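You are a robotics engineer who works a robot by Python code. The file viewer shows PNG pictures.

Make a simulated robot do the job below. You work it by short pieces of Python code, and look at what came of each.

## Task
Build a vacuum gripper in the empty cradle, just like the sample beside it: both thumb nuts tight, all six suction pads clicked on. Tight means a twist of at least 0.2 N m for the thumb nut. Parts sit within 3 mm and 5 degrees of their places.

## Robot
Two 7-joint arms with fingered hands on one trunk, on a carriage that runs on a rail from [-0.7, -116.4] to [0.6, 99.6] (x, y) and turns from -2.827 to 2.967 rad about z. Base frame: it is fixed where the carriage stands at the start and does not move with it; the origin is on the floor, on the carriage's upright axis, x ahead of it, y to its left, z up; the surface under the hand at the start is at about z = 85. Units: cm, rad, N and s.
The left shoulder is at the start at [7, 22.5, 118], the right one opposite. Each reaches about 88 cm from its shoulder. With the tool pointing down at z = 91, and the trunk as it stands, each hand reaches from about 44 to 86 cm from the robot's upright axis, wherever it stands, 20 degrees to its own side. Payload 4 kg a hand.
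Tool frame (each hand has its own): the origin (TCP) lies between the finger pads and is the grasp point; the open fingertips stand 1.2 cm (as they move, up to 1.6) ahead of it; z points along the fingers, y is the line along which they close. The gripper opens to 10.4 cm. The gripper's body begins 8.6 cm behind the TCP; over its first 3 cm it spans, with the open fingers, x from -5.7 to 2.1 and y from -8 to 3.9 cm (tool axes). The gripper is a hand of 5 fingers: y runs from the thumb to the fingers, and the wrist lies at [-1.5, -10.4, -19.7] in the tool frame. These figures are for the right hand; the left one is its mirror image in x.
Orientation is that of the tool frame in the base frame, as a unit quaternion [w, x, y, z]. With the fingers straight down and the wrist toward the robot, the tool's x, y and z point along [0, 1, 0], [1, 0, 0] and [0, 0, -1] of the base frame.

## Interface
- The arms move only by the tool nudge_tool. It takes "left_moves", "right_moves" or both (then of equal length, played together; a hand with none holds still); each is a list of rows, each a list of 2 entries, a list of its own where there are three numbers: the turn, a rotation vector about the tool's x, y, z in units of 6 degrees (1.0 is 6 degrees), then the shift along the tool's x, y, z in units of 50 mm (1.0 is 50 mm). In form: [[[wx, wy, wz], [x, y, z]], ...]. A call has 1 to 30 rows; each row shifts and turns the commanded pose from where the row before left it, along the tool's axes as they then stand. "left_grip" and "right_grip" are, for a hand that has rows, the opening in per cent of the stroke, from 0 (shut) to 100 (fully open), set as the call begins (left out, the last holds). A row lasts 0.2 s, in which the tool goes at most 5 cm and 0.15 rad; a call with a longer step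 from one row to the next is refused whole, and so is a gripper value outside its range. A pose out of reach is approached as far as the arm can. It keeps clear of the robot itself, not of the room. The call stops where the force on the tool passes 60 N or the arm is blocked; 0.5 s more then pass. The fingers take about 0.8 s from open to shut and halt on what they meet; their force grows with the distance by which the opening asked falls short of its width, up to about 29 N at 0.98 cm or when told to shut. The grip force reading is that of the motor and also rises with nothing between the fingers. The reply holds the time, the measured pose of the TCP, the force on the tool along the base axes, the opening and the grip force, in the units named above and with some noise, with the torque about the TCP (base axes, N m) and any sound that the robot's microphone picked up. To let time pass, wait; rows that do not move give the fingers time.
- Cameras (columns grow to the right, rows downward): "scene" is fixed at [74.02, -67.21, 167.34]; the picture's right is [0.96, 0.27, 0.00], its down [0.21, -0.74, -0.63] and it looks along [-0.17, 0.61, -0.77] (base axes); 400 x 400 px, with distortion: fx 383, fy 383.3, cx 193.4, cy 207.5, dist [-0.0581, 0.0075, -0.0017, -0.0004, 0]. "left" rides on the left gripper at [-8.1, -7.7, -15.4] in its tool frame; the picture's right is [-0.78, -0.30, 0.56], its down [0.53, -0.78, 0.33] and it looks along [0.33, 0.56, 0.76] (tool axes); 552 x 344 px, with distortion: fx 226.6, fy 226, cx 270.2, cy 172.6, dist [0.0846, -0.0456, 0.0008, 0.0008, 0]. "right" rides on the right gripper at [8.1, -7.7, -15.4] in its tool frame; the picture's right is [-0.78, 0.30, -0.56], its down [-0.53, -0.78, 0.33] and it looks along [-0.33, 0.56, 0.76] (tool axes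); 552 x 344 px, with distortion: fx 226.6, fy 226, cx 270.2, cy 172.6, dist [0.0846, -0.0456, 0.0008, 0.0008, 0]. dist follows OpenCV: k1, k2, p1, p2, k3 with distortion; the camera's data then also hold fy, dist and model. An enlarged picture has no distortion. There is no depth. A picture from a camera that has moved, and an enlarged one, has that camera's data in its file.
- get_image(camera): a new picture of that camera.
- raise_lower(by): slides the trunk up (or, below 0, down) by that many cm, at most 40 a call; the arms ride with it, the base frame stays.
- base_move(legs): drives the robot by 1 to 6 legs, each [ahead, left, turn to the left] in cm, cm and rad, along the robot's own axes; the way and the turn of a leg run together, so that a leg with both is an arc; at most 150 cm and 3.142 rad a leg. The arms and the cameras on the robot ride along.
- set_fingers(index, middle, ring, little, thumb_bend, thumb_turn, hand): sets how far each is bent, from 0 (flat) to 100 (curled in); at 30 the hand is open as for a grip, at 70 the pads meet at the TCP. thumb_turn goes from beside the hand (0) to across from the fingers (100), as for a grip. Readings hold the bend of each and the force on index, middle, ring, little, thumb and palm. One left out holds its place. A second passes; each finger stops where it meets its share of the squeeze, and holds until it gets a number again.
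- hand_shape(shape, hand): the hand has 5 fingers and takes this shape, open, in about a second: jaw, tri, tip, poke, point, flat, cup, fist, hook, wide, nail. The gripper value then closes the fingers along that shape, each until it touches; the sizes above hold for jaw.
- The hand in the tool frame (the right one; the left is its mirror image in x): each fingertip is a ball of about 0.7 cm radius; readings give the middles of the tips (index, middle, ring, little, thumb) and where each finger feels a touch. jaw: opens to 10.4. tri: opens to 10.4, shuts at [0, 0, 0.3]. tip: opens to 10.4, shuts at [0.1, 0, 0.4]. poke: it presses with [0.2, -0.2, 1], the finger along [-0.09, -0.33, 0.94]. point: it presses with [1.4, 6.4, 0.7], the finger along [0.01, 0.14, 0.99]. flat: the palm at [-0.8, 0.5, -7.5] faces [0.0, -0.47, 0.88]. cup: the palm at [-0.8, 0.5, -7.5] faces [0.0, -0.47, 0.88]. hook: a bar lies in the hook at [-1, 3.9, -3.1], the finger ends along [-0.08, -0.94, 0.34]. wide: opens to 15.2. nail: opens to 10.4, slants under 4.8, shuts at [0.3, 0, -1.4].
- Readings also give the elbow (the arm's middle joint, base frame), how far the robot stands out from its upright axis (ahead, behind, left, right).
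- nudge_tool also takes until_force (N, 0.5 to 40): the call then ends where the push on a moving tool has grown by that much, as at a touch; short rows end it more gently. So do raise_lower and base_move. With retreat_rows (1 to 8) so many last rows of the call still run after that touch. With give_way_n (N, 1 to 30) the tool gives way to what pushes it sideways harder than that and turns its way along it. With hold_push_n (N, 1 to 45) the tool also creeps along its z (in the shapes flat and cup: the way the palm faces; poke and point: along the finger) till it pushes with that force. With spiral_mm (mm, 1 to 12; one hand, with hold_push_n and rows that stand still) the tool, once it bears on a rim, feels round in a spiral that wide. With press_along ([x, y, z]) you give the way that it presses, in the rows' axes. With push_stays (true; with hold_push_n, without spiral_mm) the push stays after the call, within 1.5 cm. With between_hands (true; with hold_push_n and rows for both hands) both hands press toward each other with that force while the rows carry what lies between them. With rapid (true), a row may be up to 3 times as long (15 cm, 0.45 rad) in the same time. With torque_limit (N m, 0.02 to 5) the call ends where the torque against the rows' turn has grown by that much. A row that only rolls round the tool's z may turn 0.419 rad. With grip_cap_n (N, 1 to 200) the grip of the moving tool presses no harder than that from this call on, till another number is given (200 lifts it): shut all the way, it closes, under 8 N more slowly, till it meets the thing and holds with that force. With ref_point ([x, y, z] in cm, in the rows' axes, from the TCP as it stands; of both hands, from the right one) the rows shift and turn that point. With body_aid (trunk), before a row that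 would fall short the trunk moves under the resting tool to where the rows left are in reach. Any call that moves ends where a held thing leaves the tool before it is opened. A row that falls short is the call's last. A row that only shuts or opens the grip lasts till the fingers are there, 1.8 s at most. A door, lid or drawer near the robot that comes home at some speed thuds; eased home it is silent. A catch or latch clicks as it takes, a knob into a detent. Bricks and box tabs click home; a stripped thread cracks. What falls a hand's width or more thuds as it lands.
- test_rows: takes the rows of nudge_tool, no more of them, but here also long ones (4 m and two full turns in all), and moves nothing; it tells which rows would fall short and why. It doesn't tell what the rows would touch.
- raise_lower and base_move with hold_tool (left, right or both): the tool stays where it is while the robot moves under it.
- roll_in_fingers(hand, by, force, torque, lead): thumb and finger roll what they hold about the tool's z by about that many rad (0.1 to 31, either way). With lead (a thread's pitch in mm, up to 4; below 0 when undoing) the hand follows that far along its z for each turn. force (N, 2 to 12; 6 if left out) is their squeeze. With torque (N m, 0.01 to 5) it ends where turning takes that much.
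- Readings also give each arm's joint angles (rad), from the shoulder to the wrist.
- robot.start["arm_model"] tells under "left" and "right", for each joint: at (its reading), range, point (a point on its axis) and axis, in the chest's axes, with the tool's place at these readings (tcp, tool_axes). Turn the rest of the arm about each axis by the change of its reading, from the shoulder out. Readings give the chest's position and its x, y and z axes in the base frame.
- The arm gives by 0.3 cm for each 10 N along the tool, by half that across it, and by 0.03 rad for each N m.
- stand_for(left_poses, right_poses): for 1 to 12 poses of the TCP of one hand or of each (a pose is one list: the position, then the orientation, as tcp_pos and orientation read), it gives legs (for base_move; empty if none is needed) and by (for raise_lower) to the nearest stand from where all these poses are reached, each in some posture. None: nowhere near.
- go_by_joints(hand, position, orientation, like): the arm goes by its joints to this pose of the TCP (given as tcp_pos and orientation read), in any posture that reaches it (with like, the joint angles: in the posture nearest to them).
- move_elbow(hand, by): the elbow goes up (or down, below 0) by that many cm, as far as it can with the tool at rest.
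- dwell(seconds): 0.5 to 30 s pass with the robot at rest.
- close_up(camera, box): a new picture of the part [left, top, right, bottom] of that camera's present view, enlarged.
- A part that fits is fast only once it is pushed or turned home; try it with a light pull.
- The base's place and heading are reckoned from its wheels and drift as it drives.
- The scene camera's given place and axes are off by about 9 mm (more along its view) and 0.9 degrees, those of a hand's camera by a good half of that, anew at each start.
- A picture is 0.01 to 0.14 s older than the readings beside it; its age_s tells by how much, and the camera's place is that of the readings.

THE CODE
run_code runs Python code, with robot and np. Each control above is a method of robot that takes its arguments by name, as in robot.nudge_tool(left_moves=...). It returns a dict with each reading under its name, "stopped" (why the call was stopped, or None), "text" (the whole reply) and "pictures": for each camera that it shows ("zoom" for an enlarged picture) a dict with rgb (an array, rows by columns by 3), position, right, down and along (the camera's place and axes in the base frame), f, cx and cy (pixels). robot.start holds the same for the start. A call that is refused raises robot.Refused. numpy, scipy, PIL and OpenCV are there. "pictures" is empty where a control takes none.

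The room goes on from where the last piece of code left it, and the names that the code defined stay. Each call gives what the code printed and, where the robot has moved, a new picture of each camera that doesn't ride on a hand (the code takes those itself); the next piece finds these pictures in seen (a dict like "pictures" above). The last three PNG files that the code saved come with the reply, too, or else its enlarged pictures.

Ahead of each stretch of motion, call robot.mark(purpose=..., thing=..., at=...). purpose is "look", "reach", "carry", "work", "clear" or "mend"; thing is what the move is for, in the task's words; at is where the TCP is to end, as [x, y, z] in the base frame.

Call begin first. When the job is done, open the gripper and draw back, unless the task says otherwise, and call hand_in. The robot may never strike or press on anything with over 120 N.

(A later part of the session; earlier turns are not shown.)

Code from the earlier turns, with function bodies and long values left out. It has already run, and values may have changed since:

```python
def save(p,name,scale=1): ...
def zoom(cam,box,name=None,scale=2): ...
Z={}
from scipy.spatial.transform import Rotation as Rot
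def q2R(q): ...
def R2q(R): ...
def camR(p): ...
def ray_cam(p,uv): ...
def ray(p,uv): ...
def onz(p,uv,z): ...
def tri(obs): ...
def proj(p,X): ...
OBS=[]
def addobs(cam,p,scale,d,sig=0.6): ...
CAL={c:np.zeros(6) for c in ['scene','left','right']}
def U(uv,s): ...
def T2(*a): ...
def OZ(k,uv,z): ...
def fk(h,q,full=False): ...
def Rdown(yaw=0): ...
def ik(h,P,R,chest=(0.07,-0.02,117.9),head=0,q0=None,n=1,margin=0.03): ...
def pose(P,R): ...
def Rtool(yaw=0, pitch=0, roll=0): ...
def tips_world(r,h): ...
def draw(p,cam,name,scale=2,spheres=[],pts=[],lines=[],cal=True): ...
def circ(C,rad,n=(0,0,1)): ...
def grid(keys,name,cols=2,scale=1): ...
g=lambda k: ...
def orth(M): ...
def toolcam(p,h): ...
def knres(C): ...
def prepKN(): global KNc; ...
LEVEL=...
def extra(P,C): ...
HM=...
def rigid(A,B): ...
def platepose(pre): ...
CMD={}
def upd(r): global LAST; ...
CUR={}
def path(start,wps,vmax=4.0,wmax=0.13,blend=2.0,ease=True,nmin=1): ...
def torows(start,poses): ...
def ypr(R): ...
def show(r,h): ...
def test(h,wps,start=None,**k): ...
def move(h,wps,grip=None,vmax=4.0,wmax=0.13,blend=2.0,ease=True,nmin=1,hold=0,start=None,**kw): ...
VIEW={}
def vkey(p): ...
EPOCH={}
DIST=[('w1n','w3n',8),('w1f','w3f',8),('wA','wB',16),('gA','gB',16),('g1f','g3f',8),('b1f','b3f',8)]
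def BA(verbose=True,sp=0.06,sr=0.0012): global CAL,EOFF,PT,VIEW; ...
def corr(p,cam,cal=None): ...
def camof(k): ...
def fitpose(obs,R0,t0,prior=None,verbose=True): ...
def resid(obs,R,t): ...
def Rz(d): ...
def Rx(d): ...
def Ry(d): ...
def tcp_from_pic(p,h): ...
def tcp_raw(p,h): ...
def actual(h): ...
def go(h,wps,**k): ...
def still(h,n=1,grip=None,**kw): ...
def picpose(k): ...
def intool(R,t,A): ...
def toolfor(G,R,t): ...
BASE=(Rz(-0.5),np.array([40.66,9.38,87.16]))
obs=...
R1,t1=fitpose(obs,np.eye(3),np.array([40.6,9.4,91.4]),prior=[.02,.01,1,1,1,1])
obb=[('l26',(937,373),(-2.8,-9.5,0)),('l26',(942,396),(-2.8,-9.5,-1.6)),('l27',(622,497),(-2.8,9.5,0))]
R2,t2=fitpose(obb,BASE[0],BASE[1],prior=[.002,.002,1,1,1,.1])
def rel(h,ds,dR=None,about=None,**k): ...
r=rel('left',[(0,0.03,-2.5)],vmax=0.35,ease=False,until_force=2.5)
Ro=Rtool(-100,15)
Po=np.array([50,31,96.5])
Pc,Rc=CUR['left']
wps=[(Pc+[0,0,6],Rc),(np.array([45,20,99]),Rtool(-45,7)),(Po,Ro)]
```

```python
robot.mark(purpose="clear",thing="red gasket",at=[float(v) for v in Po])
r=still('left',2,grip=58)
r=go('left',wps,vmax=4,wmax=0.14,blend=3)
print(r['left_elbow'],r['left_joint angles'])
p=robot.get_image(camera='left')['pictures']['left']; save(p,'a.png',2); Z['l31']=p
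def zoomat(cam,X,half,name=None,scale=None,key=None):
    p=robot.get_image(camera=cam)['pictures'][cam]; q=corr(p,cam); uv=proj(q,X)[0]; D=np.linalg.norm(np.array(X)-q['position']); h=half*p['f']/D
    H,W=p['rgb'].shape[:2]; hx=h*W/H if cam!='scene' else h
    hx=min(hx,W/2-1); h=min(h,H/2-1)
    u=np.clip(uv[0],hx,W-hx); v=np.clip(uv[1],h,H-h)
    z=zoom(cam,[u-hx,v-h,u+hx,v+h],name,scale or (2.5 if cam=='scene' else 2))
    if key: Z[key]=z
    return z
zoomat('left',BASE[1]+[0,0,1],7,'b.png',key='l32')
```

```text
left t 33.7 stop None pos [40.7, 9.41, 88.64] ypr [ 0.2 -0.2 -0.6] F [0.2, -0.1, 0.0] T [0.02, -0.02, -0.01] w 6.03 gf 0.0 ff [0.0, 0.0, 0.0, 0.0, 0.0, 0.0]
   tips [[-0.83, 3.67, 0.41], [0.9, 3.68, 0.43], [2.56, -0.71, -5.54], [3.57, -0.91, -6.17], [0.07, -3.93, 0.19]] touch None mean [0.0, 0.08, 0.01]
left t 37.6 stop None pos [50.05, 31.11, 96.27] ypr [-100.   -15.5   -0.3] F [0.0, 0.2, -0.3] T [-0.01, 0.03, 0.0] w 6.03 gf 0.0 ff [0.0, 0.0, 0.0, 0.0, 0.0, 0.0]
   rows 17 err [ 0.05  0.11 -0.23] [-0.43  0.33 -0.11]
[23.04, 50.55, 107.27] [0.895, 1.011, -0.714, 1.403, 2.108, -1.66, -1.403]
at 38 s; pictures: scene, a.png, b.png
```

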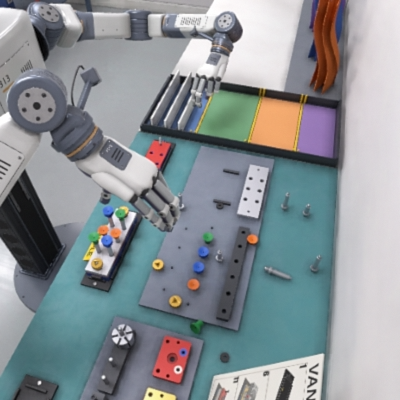

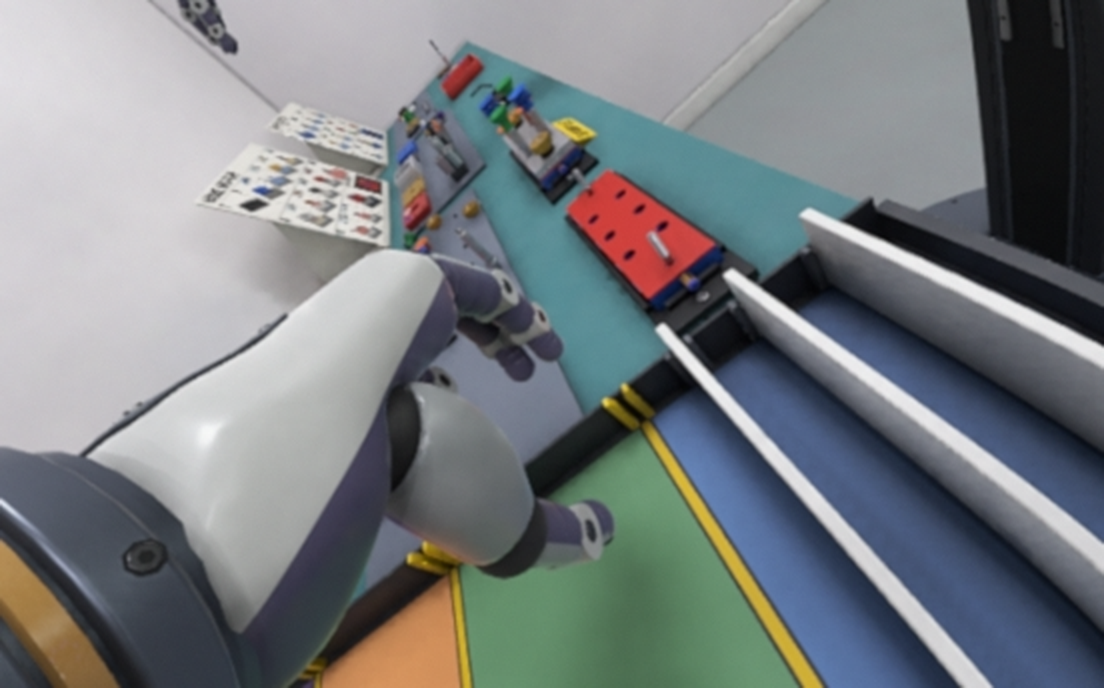

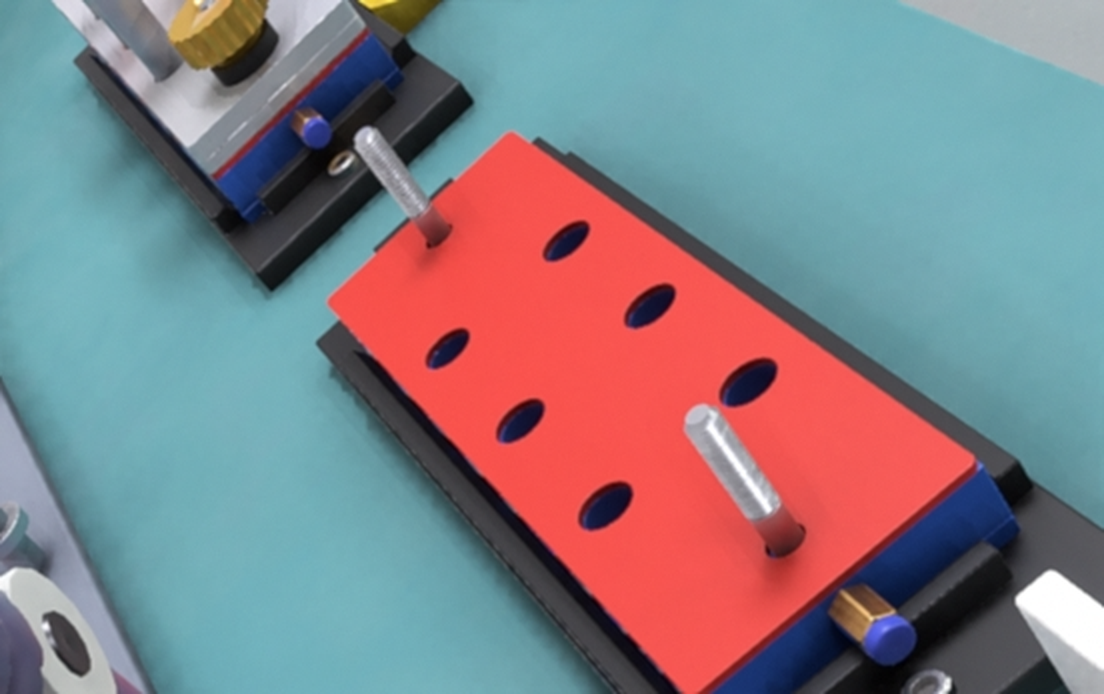

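```python
Z['l33']=zoom('left',[225,35,317,100],'a.png',2)
Z['l34']=zoom('left',[95,45,215,125],'b.png',2)
Z['s21']=zoom('scene',[255,250,305,300],'c.png',2.5)
```

```text
at 38 s; pictures: a.png, b.png, c.png
```

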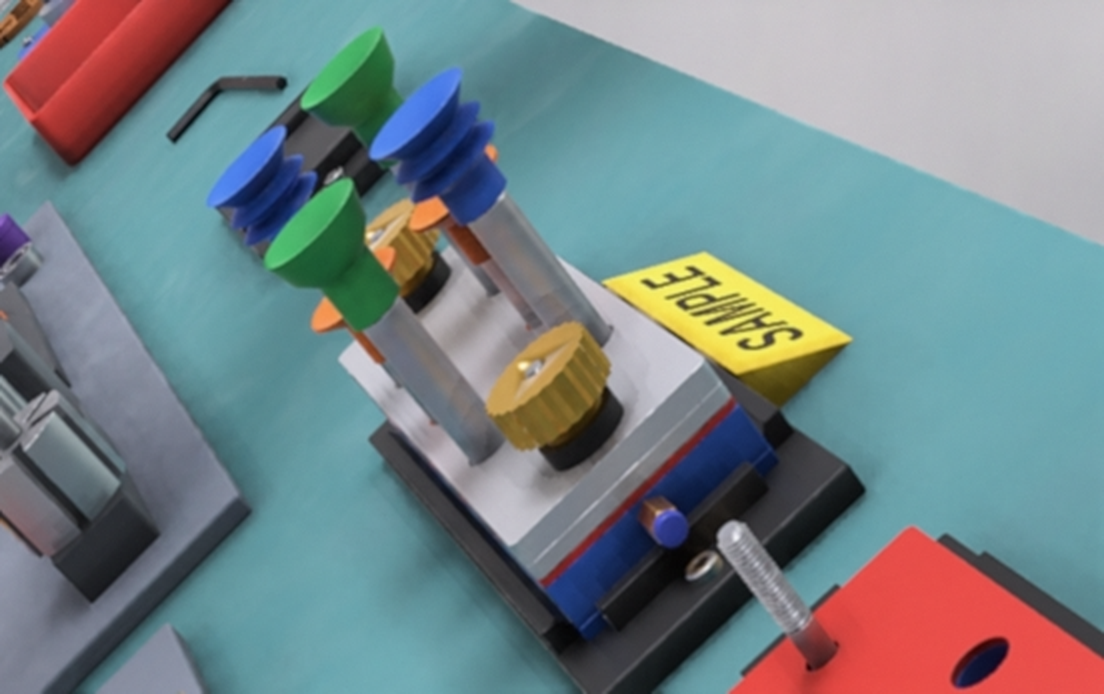

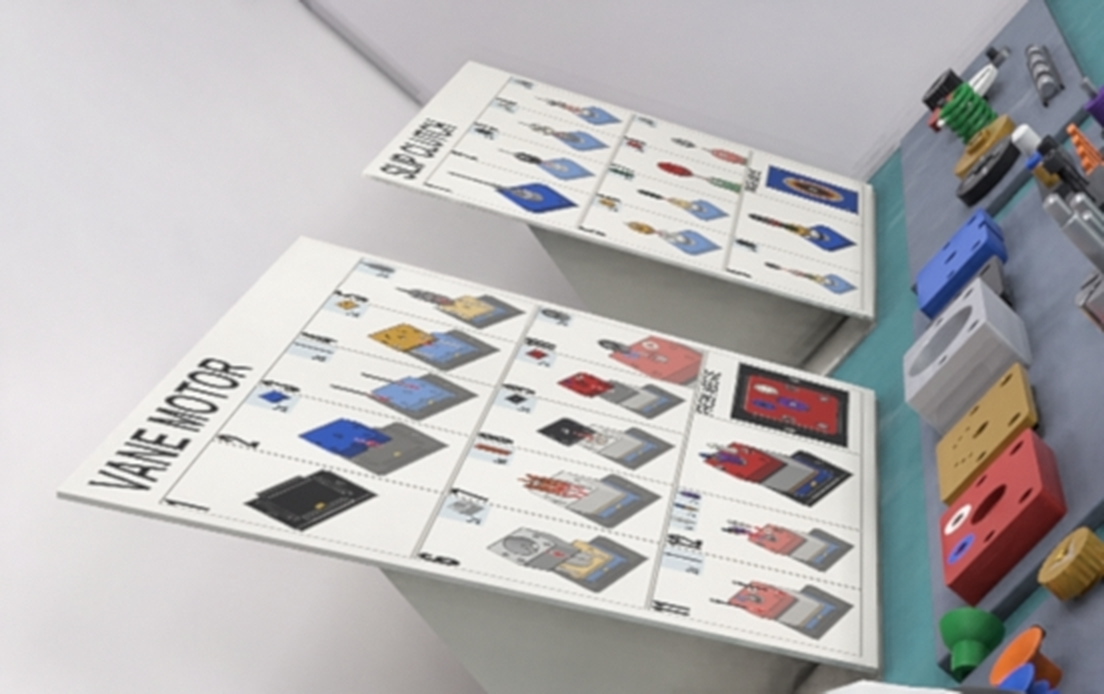

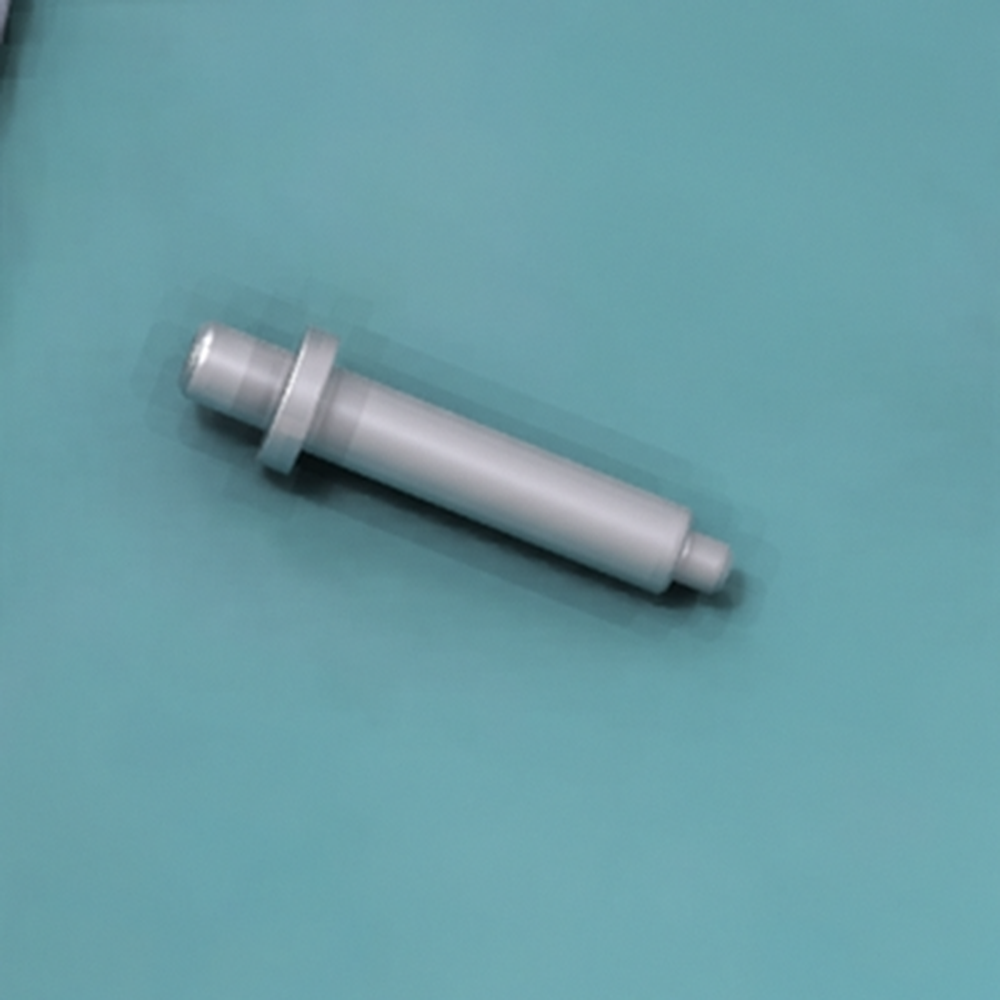

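```python
ft=OZ('s21',(196,358),85.82); nt=OZ('s21',(728,569),85.48); print('L3',ft,nt,np.linalg.norm(nt-ft),np.degrees(np.arctan2(*(nt-ft)[1::-1])))
print('collar',OZ('s21',(300,400),85.76),'shoulder',OZ('s21',(678,550),85.5), 'dia',np.linalg.norm(OZ('s21',(322,327),85.76)-OZ('s21',(276,472),85.76)),np.linalg.norm(OZ('s21',(530,440),85.6)-OZ('s21',(502,522),85.6)))
print('L2',OZ('s5',(816,688),91.78),'L1',PT['L1'],'S1',PT['S1'],'S2',PT['S2'],'L0',PT['L0'])
print('wall',OZ('s5',(965,10),85),OZ('s5',(912,990),85), OZ('s5',(1000,500),85))
print('G2',T2(('s4',(461,850)),('r4',(780,410))),OZ('s4',(512,805),85.6),OZ('r4',(752,368),85.6))
def follow(h,q0,start,wps,head,dz=0,n=6):
    q=np.array(q0); out=[]; P0,R0_=start
    for P1,R1_ in wps:
        emax=0
        for u in np.linspace(0,1,n+1)[1:]:
            P=P0+u*(np.array(P1)-P0); R=R0_@Rot.from_rotvec(u*Rot.from_matrix(R0_.T@R1_).as_rotvec()).as_matrix()
            e,q=ik(h,P,R,chest=(0.07,0,117.9+dz),head=np.radians(head),q0=q); emax=max(emax,e)
        pts=np.array(fk(h,q,True)[2])@Rz(head).T+[0.07,0,117.9+dz]
        print('  ',np.round(P1,0),'e %.1f'%emax,'q',q.round(2),'elbow',pts[3].round(0)); P0,R0_=np.array(P1,float),R1_
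q0=LAST['right_joint angles']
for head in [30]:
    st=(Rz(head)@CUR['right'][0],Rz(head)@CUR['right'][1]); print(head,st[0])
    follow('right',q0,st,[((67,-17,89),Rtool(10)),((42,9.4,90),Rtool(0)),((86,3,88.5),Rtool(20)),((39,9.4,97),Rtool(45)),((39,9.4,90),Rtool(90)),((88,-12,91),Rtool(10)),((81,-17,90),Rtool(-45)),((81,-17,86),Rtool(-97)),((60,-10,100),Rtool(-60,0,30)),((39,5.4,92),Rtool(-30,0,85))],head)
print(Rtool(-30,0,85))
```

```text
L3 [ 78.021 -16.099  85.82 ] [ 84.625 -17.099  85.48 ] 6.687489070917666 -8.606036747105483
collar [ 79.33  -16.312  85.76 ] shoulder [ 84.016 -17.011  85.5  ] dia 2.161023117714294 1.2238936804348977
L2 [ 89.465 -13.373  91.78 ] L1 [80.291  4.029 91.708] S1 [86.104  3.174 89.713] S2 [ 66.923 -16.951  90.475] L0 [53.373 -3.96  92.46 ]
wall [93.987 18.604 85.   ] [ 93.827 -17.262  85.   ] [95.597 -0.827 85.   ]
G2 (array([ 65.681, -34.814,  85.994]), [0.09, 0.09]) [ 66.7   -33.068  85.6  ] [ 66.687 -33.218  85.6  ]
30 [ 62.445   1.562 118.24 ]
   [ 67 -17  89] e 0.0 q [ 0.8   1.53 -1.06  1.93 -2.24  0.91 -2.14] elbow [ 37. -44. 117.]
   [42.  9. 90.] e 0.0 q [ 1.29  0.63 -1.61  2.36 -2.41  1.98 -1.  ] elbow [ 50. -18. 110.]
   [86.  3. 88.] e 0.0 q [ 1.39  0.7  -1.52  0.86 -1.9   0.82 -2.69] elbow [ 51. -20. 113.]
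   [39.  9. 97.] e 2.0 q [ 2.15  0.7  -2.21  2.48 -2.17  1.06 -1.45] elbow [ 48. -22. 132.]
   [39.  9. 90.] e 1.7 q [ 2.11  0.79 -2.54  2.37 -2.34  0.38 -2.22] elbow [ 48. -25. 129.]
   [ 88 -12  91] e 0.0 q [ 1.78  0.86 -2.34  0.91 -1.33  0.58 -2.72] elbow [ 50. -26. 121.]
   [ 81 -17  90] e 0.0 q [ 1.94  0.85 -2.54  1.24 -1.8   1.08 -1.33] elbow [ 49. -26. 125.]
   [ 81 -17  86] e 0.0 q [ 1.54  0.52 -2.38  0.44 -1.38  1.54 -1.02] elbow [ 51. -15. 115.]
   [ 60 -10 100] e 0.0 q [ 2.36  1.14 -2.54  2.34 -2.21  1.62 -0.24] elbow [ 43. -36. 128.]
   [39.  5. 92.] e 12.7 q [ 1.76  0.2  -2.54  2.48 -2.83  1.98  1.05] elbow [ 49.  -4. 123.]
[[ 0.044  0.866  0.498]
 [ 0.075 -0.5    0.863]
 [ 0.996  0.    -0.087]]
at 38 s; pictures: none, as the robot has not moved
```

```python
addobs('left',Z['l32'],2,dict(a3n=(566,241),a2n=(650,305),a1n=(748,382),a3f=(448,348),a2f=(520,421),a1f=(606,506),aBt=(365,135),aAt=(700,414)))
addobs('left',Z['l30'],2,dict(a2f=(244,359),a3f=(435,244),a3n=(520,414),aBt=(667,106)))
for o in OBS: EPOCH[vkey(o[1])]=0
for k,p in Z.items(): EPOCH[vkey(p)]=0
EOFF=np.zeros(3)
def corr(p,cam,cal=None):
    c=(cal or CAL)[cam]+VIEW.get(vkey(p),0); R=camR(p); q=dict(p)
    R2=R@Rot.from_rotvec(c[:3]).as_matrix(); pos=np.array(p['position'])+R@c[3:]
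    if EPOCH.get(vkey(p),1)==0:
        M=Rot.from_euler('z',-EOFF[2]).as_matrix(); R2=M@R2; pos=M@(pos-[EOFF[0],EOFF[1],0])
    q['position']=pos; q['right'],q['down'],q['along']=R2.T
    return q
robot.mark(purpose="reach",thing="short stem on the mat",at=[66.9,-17.0,89.6])
r=robot.base_move(legs=[[0,0,0.47]],hold_tool='left'); upd(r); CMD.clear(); print(r['text'])
p=robot.get_image(camera='right')['pictures']['right']; save(p,'a.png',2); Z['r8']=p
p=robot.get_image(camera='left')['pictures']['left']; Z['l35']=p
zoomat('left',BASE[1]+[0,0,1],7,'b.png',key='l36')
Z['s22']=zoom('scene',[118,132,190,204],'c.png',2.5)
```

```text
time_s: 42.0
left_tcp_pos: [50.16, 30.66, 96.28]
left_orientation: [0.133, 0.987, -0.087, -0.012]
left_wrist_force: [0.5, -0.4, -0.2]
left_ft_torque: [0.03, 0.01, 0.02]
left_width: 6.03
left_gripper_force: 0.1
left_shape: tri
left_bend: [47.0, 47.0, 95.0, 96.0, 46.0, 100.0]
left_finger forces: [0.0, 0.0, 0.0, 0.0, 0.1, 0.1]
left_fingertips: [[-0.83, 3.67, 0.41], [0.9, 3.68, 0.43], [2.54, -0.74, -5.51], [3.57, -0.91, -6.17], [0.07, -3.93, 0.19]]
left_joint angles: [1.267, 0.213, -0.956, 0.777, 1.895, -1.826, -1.588]
left_elbow: [22.73, 42.65, 109.35]
right_tcp_pos: [62.41, -2.23, 118.37]
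right_orientation: [0.0, 0.526, 0.85, -0.001]
right_wrist_force: [-0.3, 0.4, -0.9]
right_ft_torque: [-0.03, -0.03, -0.01]
right_width: 10.38
right_gripper_force: 0.0
right_shape: jaw
right_bend: [30.0, 30.0, 30.0, 30.0, 30.0, 97.0]
right_finger forces: [0.0, 0.1, 0.0, 0.0, 0.0, 0.0]
right_fingertips: [[0.64, 5.81, 0.3], [-1.22, 5.89, 0.36], [-2.82, 5.9, 0.02], [-4.33, 5.77, -1.85], [0.03, -5.95, 0.15]]
right_joint angles: [1.47, 0.955, -0.785, 1.834, -1.934, 1.796, -2.47]
right_elbow: [46.73, -31.79, 117.55]
trunk travel left (down, up): [-67.6, 26.4]
robot x, y, heading: [0.13, -0.32, 0.464]
stands out: [75.1, 73.9, 114.1, 129.2]
chest position: [0.09, 0.04, 118.09]
chest axes: [[0.8944, 0.4473, 0.0001], [-0.4473, 0.8944, 0.0001], [0.0, -0.0001, 1.0]]
at 42 s; pictures: scene, a.png, b.png, c.png
```

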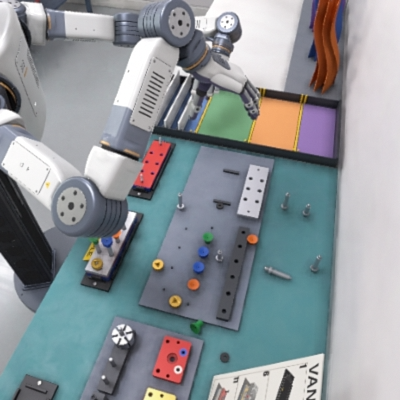

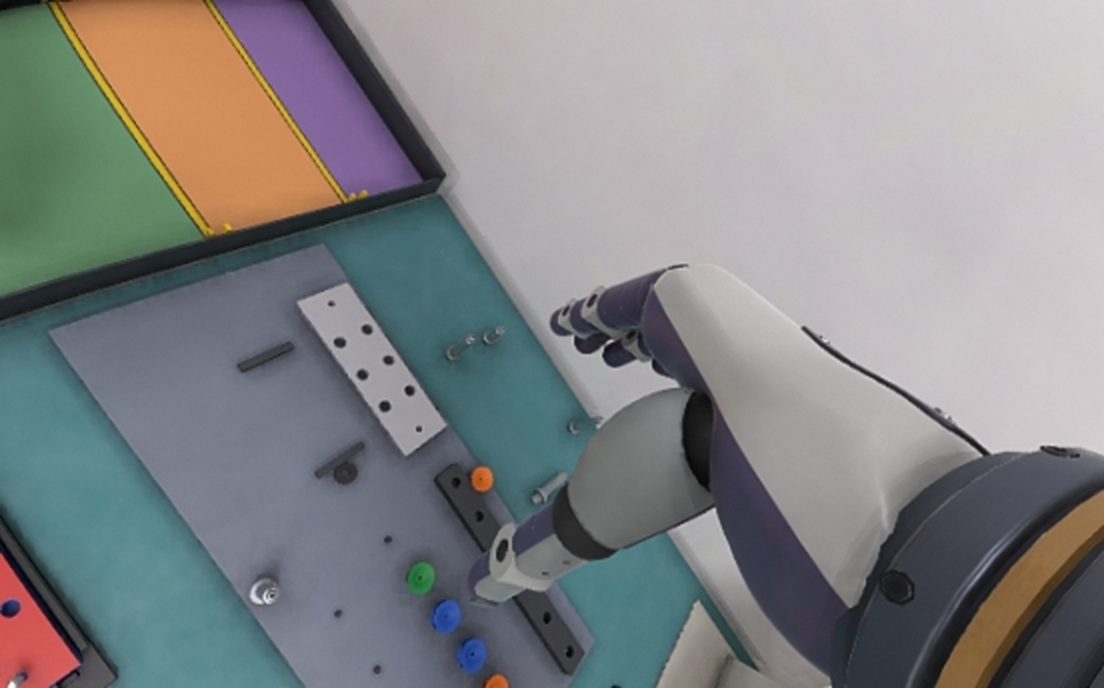

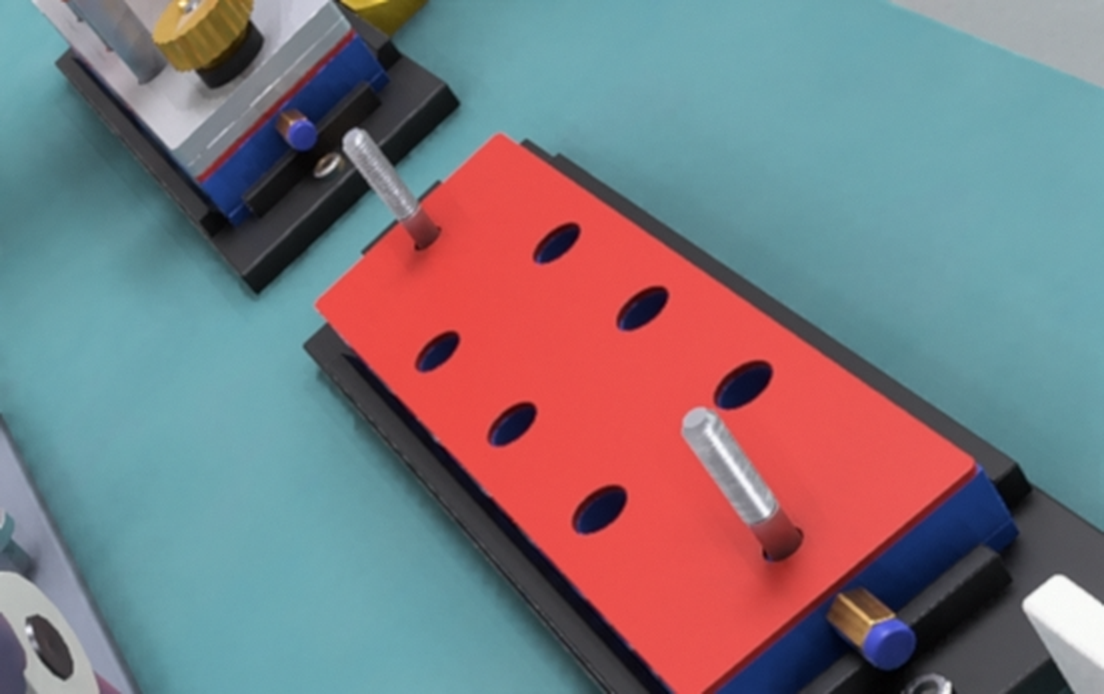

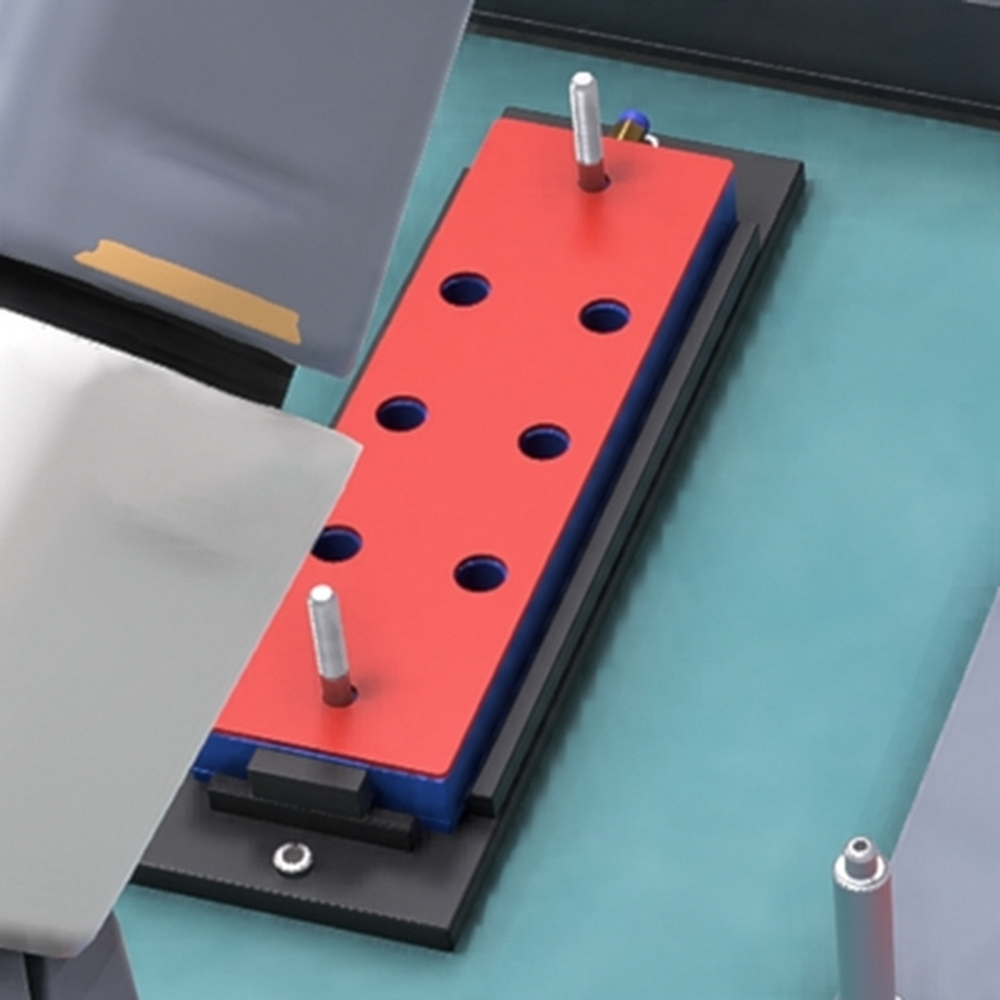

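```python
Z['r9']=zoom('right',[135,130,265,240],'a.png',2)
Z['r10']=zoom('right',[110,225,300,344],'b.png',2)
```

```text
at 42 s; pictures: a.png, b.png
```

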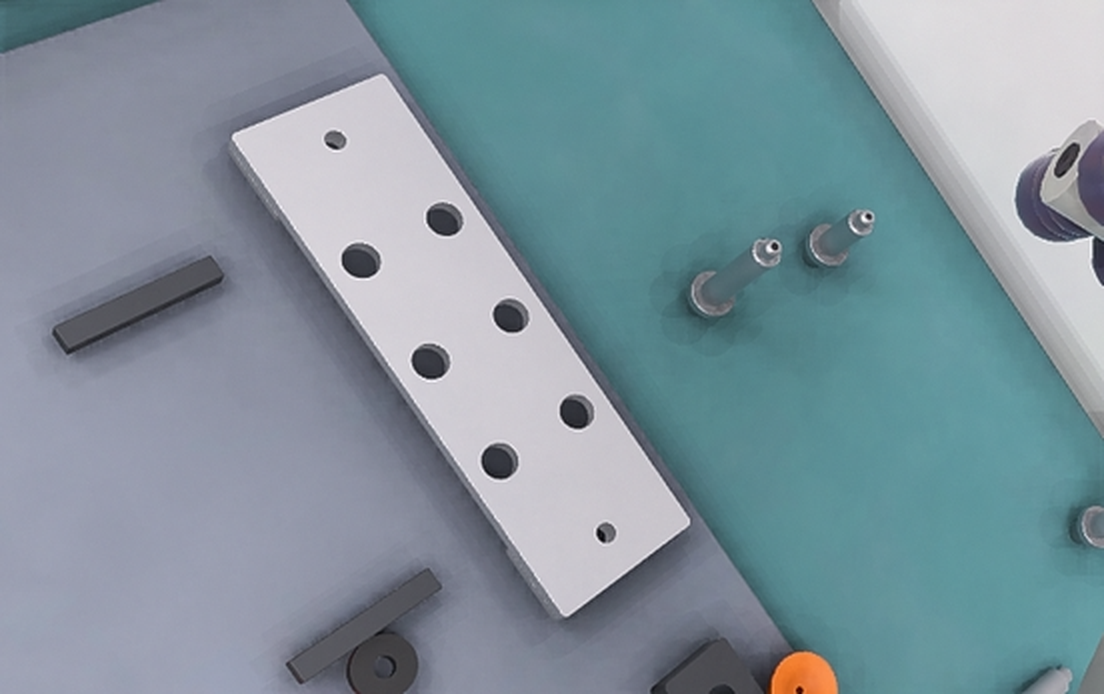

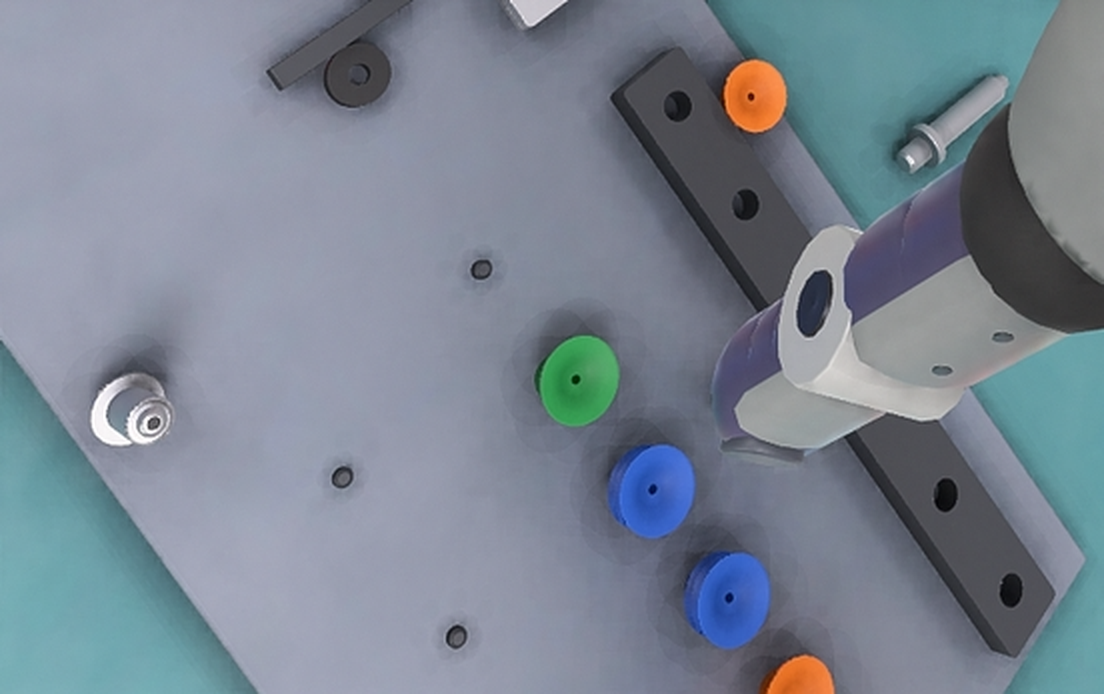

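```python
addobs('right',Z['r9'],2,dict(wA=(335,140),w1n=(361,260),w1f=(444,219),w2n=(431,361),w2f=(511,315),w3n=(499,461),w3f=(576,411),wB=(605,532),L1=(773,247),S1=(867,218),W1=(385,663)))
addobs('right',Z['r10'],2,dict(L0=(153,423),G1=(576,379),B1=(653,489),B2=(729,597),O1=(751,96),r1=(677,106),r2=(745,204),r5=(945,494),r6=(1011,590),W1=(360,73)))
addobs('scene',Z['s19'],2.5,dict(W1=(610,699)))
addobs('left',Z['l36'],2,dict(a3n=(556,243),a2n=(642,308),a1n=(743,385),a3f=(437,351),a2f=(512,424),a1f=(600,509),aBt=(353,137),aAt=(697,417)))
addobs('scene',Z['s22'],2.5,dict(a1n=(465,288),a1f=(604,315),a2n=(401,413),a2f=(544,441),a3f=(481,573),aAt=(583,78),aBt=(321,593),L0=(860,845)))
LEVEL.append(['a1n','a1f','a2n','a2f','a3n','a3f']); DIST+= [('aAt','aBt',16),('a1f','a3f',8)]
s=BA()
for n in ['L0','L1','S1','S2','W1','G1','O1','aAt','aBt','a1n','a1f','a2n','a2f','a3n','a3f']: print(n,PT[n])
Ra,ta,e=platepose('a'); print(ta,Rot.from_matrix(Ra).as_euler('ZYX',degrees=True),e)
print({k:np.round(VIEW[vkey(Z[k])],3) for k in ['r9','l36','l32','l30']})
S2=PT['S2']
def H(k): return Ra@HM[k]+ta
print(test('right',[(S2+[0,0,6],Rtool(15)),(S2+[0,0,-1],Rtool(15)),(S2+[0,0,6],Rtool(15)),(H('2n')+[0,0,8],Rtool(40)),(H('2n')+[0,0,2.5],Rtool(40)),(H('2n')+[0,0,10],Rtool(40)),(PT['S1']+[0,0,6],Rtool(18)),(PT['S1']+[0,0,-1],Rtool(18))],vmax=15,wmax=1,ease=False))
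```

```text
rms 0.31781593090850735 views 0.4870829871276016 epoch [ 0.037 -0.012  0.001]
scene [-0.004  0.002  0.007  0.445 -0.596  1.955] +- [0.002 0.002 0.002 0.194 0.177 0.129]
left [-0.008 -0.004  0.002 -0.524  0.008  0.19 ] +- [0.002 0.002 0.002 0.051 0.054 0.067]
right [ 0.001  0.006 -0.002 -0.185 -0.128 -0.775] +- [0.002 0.002 0.002 0.063 0.059 0.09 ]
L0 [53.273 -3.986 92.471]
L1 [80.207  4.023 91.662]
S1 [86.009  3.149 89.68 ]
S2 [ 66.852 -16.97   90.455]
W1 [63.226 -0.232 86.186]
G1 [ 62.797 -12.253  87.586]
O1 [73.626 -9.527 86.885]
aAt [40.595 17.287 90.503]
aBt [40.523  1.279 90.505]
a1n [39.036 13.334 87.522]
a1f [42.222 13.307 87.519]
a2n [39.002  9.316 87.522]
a2f [42.202  9.29  87.517]
a3n [38.979  5.326 87.524]
a3f [42.172  5.297 87.524]
[40.602  9.312 87.521] [-0.405  0.053 -0.029] 0.011287541560202285
{'r9': array([ 0.   ,  0.001, -0.   ,  0.042, -0.008, -0.021]), 'l36': array([-0.   ,  0.001, -0.   ,  0.024,  0.007, -0.005]), 'l32': array([-0.   , -0.001, -0.   , -0.061,  0.025,  0.01 ]), 'l30': array([ 0.001, -0.   ,  0.   , -0.013, -0.017,  0.028])}
every row is in reach
right fingertips at the last pose, as now bent (base frame): [[91.4, 5.7, 88.3], [92.0, 4.1, 88.2], [92.5, 2.5, 88.6], [92.8, 1.0, 90.5], [80.5, 1.5, 88.4]]
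at 42 s; pictures: scene
```

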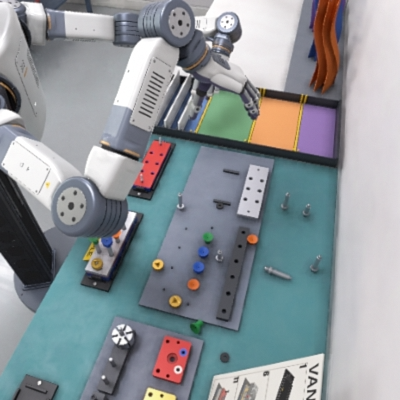

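```python
r=robot.hand_shape(shape='tip',hand='right'); upd(r)
Rg=Rtool(30)
r=go('right',[(S2+[0,0,7],Rg),(S2+[0,0,2.2],Rg)],grip=23,vmax=4.5,blend=3)
print(r['right_fingertips'],r['right_elbow'],r['right_joint angles'])
Z['r11']=zoom('right',[190,130,350,260]); draw(Z['r11'],'right','a.png',spheres=[(c,0.7) for c in tips_world(r,'right')],pts=[PT[k] for k in ['S2','B1','B2','G1','r2','r3','r4']])
zoomat('scene',CUR['right'][0]+[0,0,1],8,'b.png',key='s23')
zoomat('left',CUR['right'][0]+[0,0,3],9,'c.png',key='l37')
```

```text
right t 45.3 stop None pos [66.91, -16.99, 92.56] ypr [30.2 -0.4  0.1] F [0.2, 0.1, -1.2] T [-0.02, 0.04, -0.01] w 2.27 gf 0.0 ff [0.0, 0.0, 0.1, 0.1, 0.0, 0.0]
   rows 9 err [ 0.06 -0.02 -0.09] [ 0.24 -0.27  0.16]
[[-0.04, 1.91, 0.39], [-0.88, -0.45, -4.7], [-2.5, -0.68, -5.46], [-3.63, -0.84, -6.16], [0.02, -1.94, 0.28]] [35.2, -45.43, 115.73] [0.773, 1.478, -0.897, 1.84, -1.89, 0.85, -2.768]
at 45 s; pictures: scene, a.png, b.png, c.png
```

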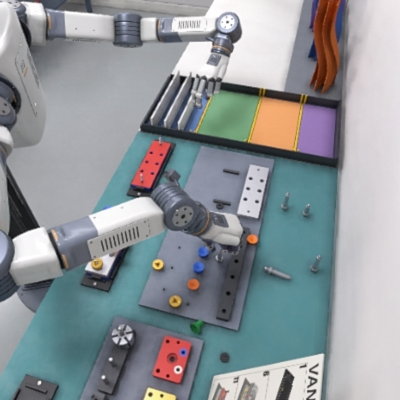

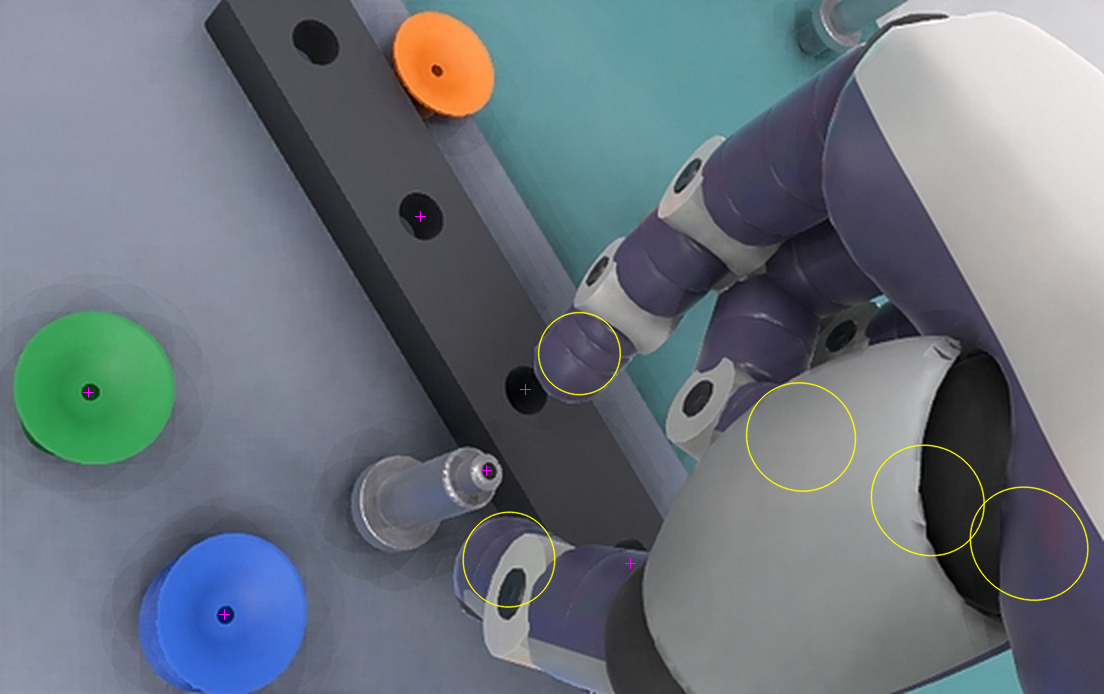

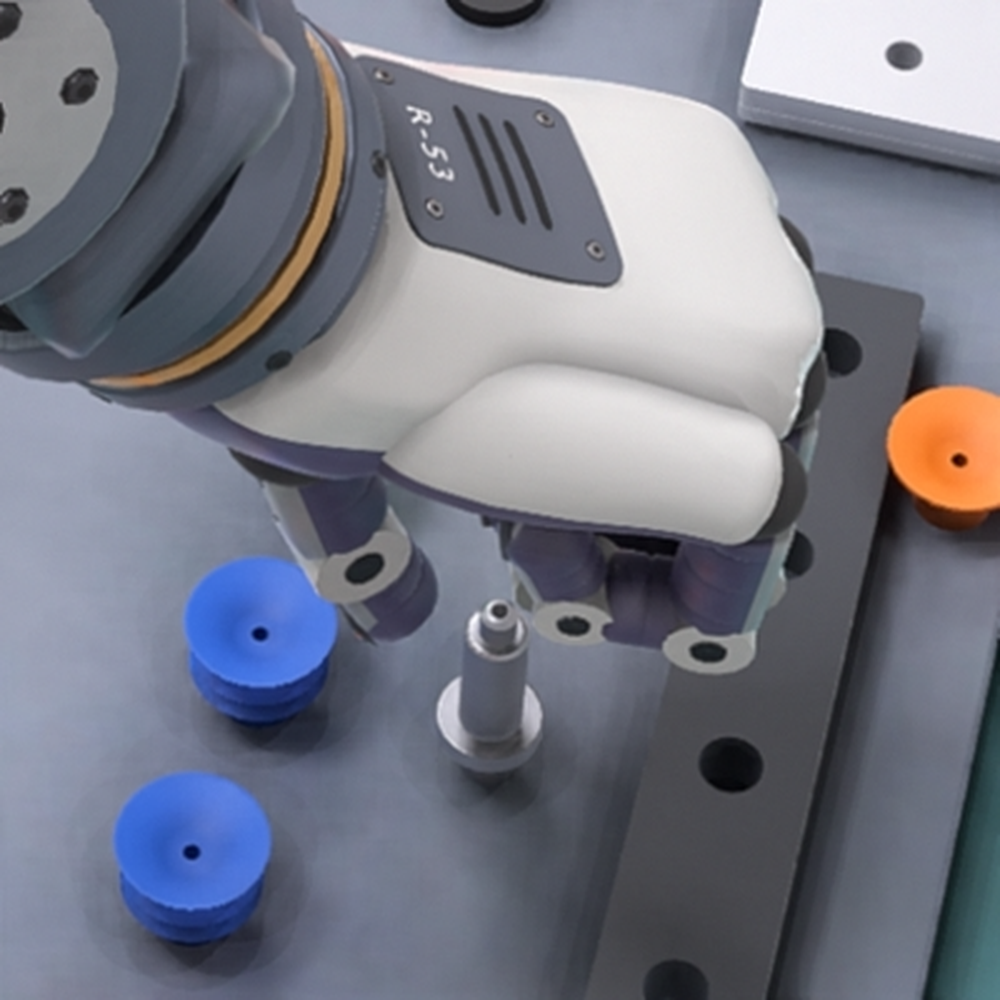

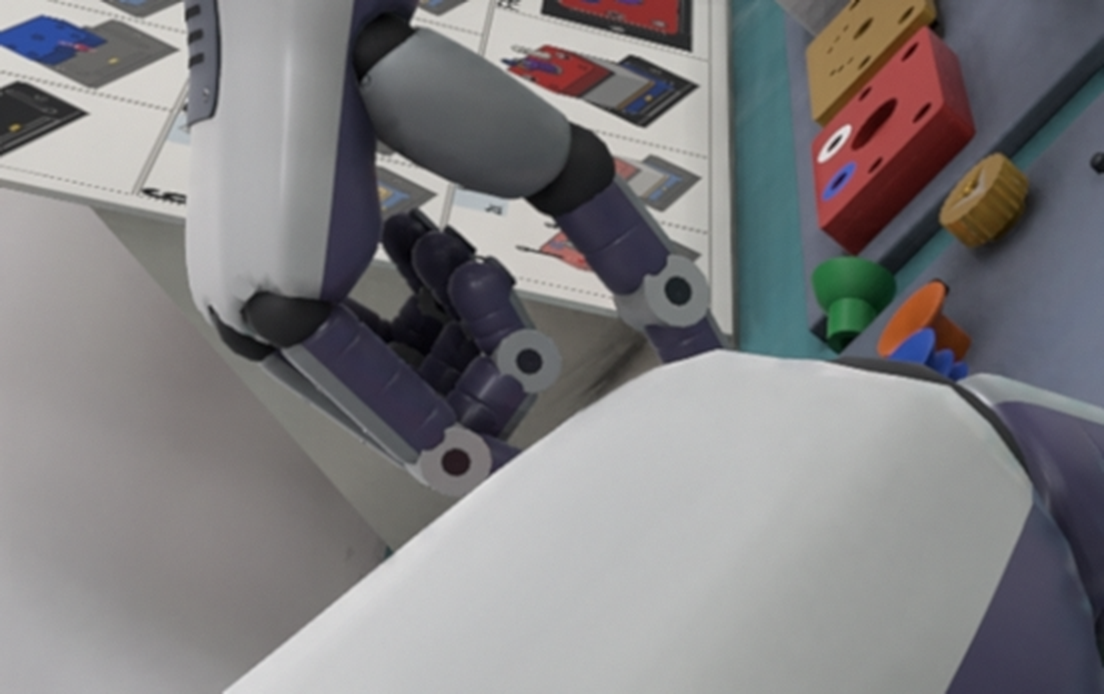

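```python
addobs('right',Z['r11'],2,dict(r1=(316,42),r2=(421,216),O1=(437,70),G1=(91,392),B1=(226,615),S2=(487,471)))
def close(h,cap,n=1):
    r=still(h,n,grip=0,grip_cap_n=cap); return r
q=corr(Z['r11'],'right'); top=onz(q,U((487,471),2),S2[2]); print(top,picpose('r11')[0])
r=go('right',[(top+[0,0,-1.1],Rg)],vmax=1.2)
r=close('right',8)
Z['r12']=zoom('right',[200,170,310,260],'a.png',2)
robot.mark(purpose="carry",thing="short stem into the base's middle row",at=[float(v) for v in H('2n')+[0,0,2.5]])
```

```text
[ 66.863 -16.992  90.455] [ 66.849 -17.125  92.511]
right t 46.4 stop None pos [66.97, -16.91, 89.55] ypr [30.2  0.3 -0.2] F [0.6, 0.6, -0.1] T [-0.01, 0.01, -0.01] w 2.31 gf 0.0 ff [0.0, 0.1, 0.0, 0.0, 0.1, 0.0]
   rows 4 err [0.11 0.08 0.2 ] [-0.3   0.17  0.16]
right t 47.9 stop None pos [66.97, -16.9, 89.52] ypr [30.2  0.3 -0.2] F [-0.6, -0.2, -0.4] T [0.01, 0.0, 0.02] w 0.75 gf 8.0 ff [6.9, 0.1, 0.1, 0.0, 7.2, 0.1]
   tips [[0.07, 0.86, 0.43], [-0.88, -0.27, -5.33], [-2.34, -0.69, -6.14], [-3.51, -0.81, -6.71], [-0.02, -1.11, 0.3]] touch [[-0.01, 0.47, 0.42], None, None, None, [-0.08, -0.64, 0.29]] mean [0.05, -0.08, -0.23]
at 48 s; pictures: scene, a.png
```

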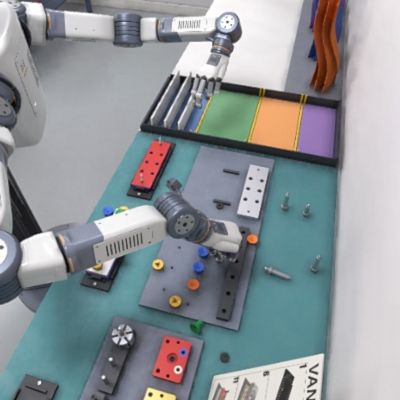

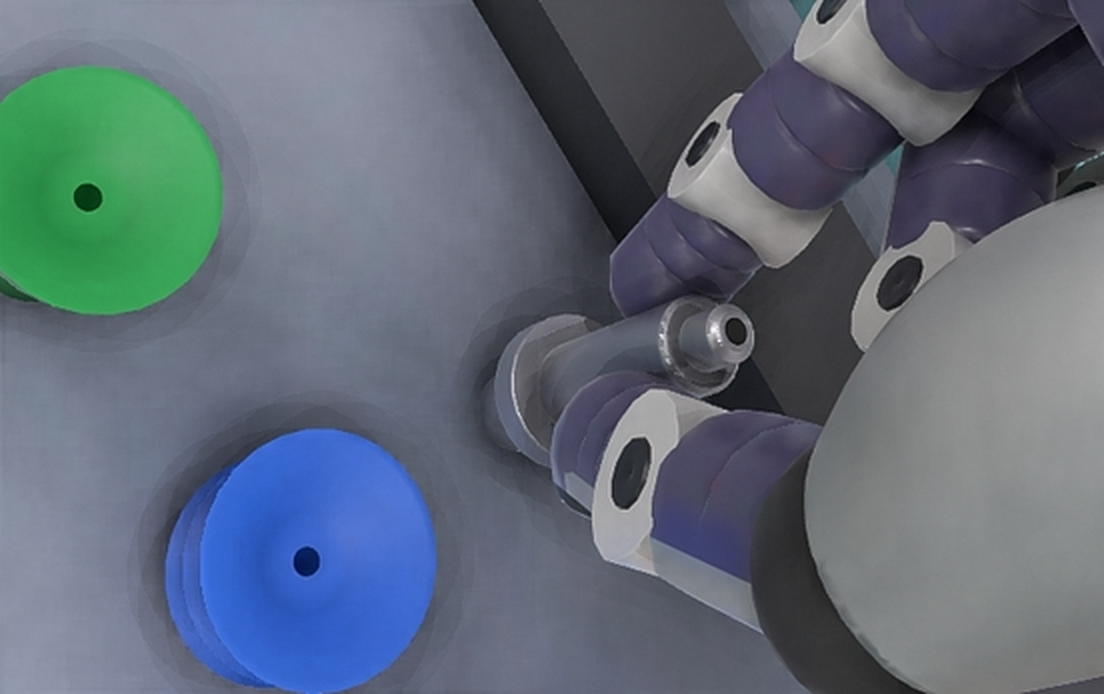

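```python
A=actual('right'); Rp=Rtool(40)
Pt=H('2f')+[0,0,4.6]
wps=[(A[0]+[0,0,8.5],A[1]),(Pt+[2,-2,6],Rp),(Pt,Rp)]
r=go('right',wps,vmax=4.5,blend=4,hold=1); print(r['right_elbow'],r['right_joint angles'],r.get('right_touch'))
def look2(X,n,half=3.2):
    zoomat('right',X,half,'a.png',key='r%d'%n); zoomat('left',X,half*1.25,'b.png',key='l%d'%n)
look2(H('2f')+[0,0,2.5],40)
```

```text
right t 51.1 stop None pos [42.36, 9.62, 92.05] ypr [39.8  0.1 -0. ] F [-0.2, 0.0, 0.1] T [0.0, -0.02, -0.01] w 0.81 gf 8.2 ff [7.3, 0.1, 0.1, 0.1, 7.2, 0.0]
   rows 14 err [ 0.16  0.32 -0.07] [-0.1   0.05 -0.16]
[45.22, -27.55, 103.46] [0.934, 0.768, -1.148, 2.41, -2.524, 1.625, -1.988] [[-0.04, 0.45, 0.41], None, None, None, [-0.1, -0.55, 0.28]]
at 51 s; pictures: scene, a.png, b.png
```

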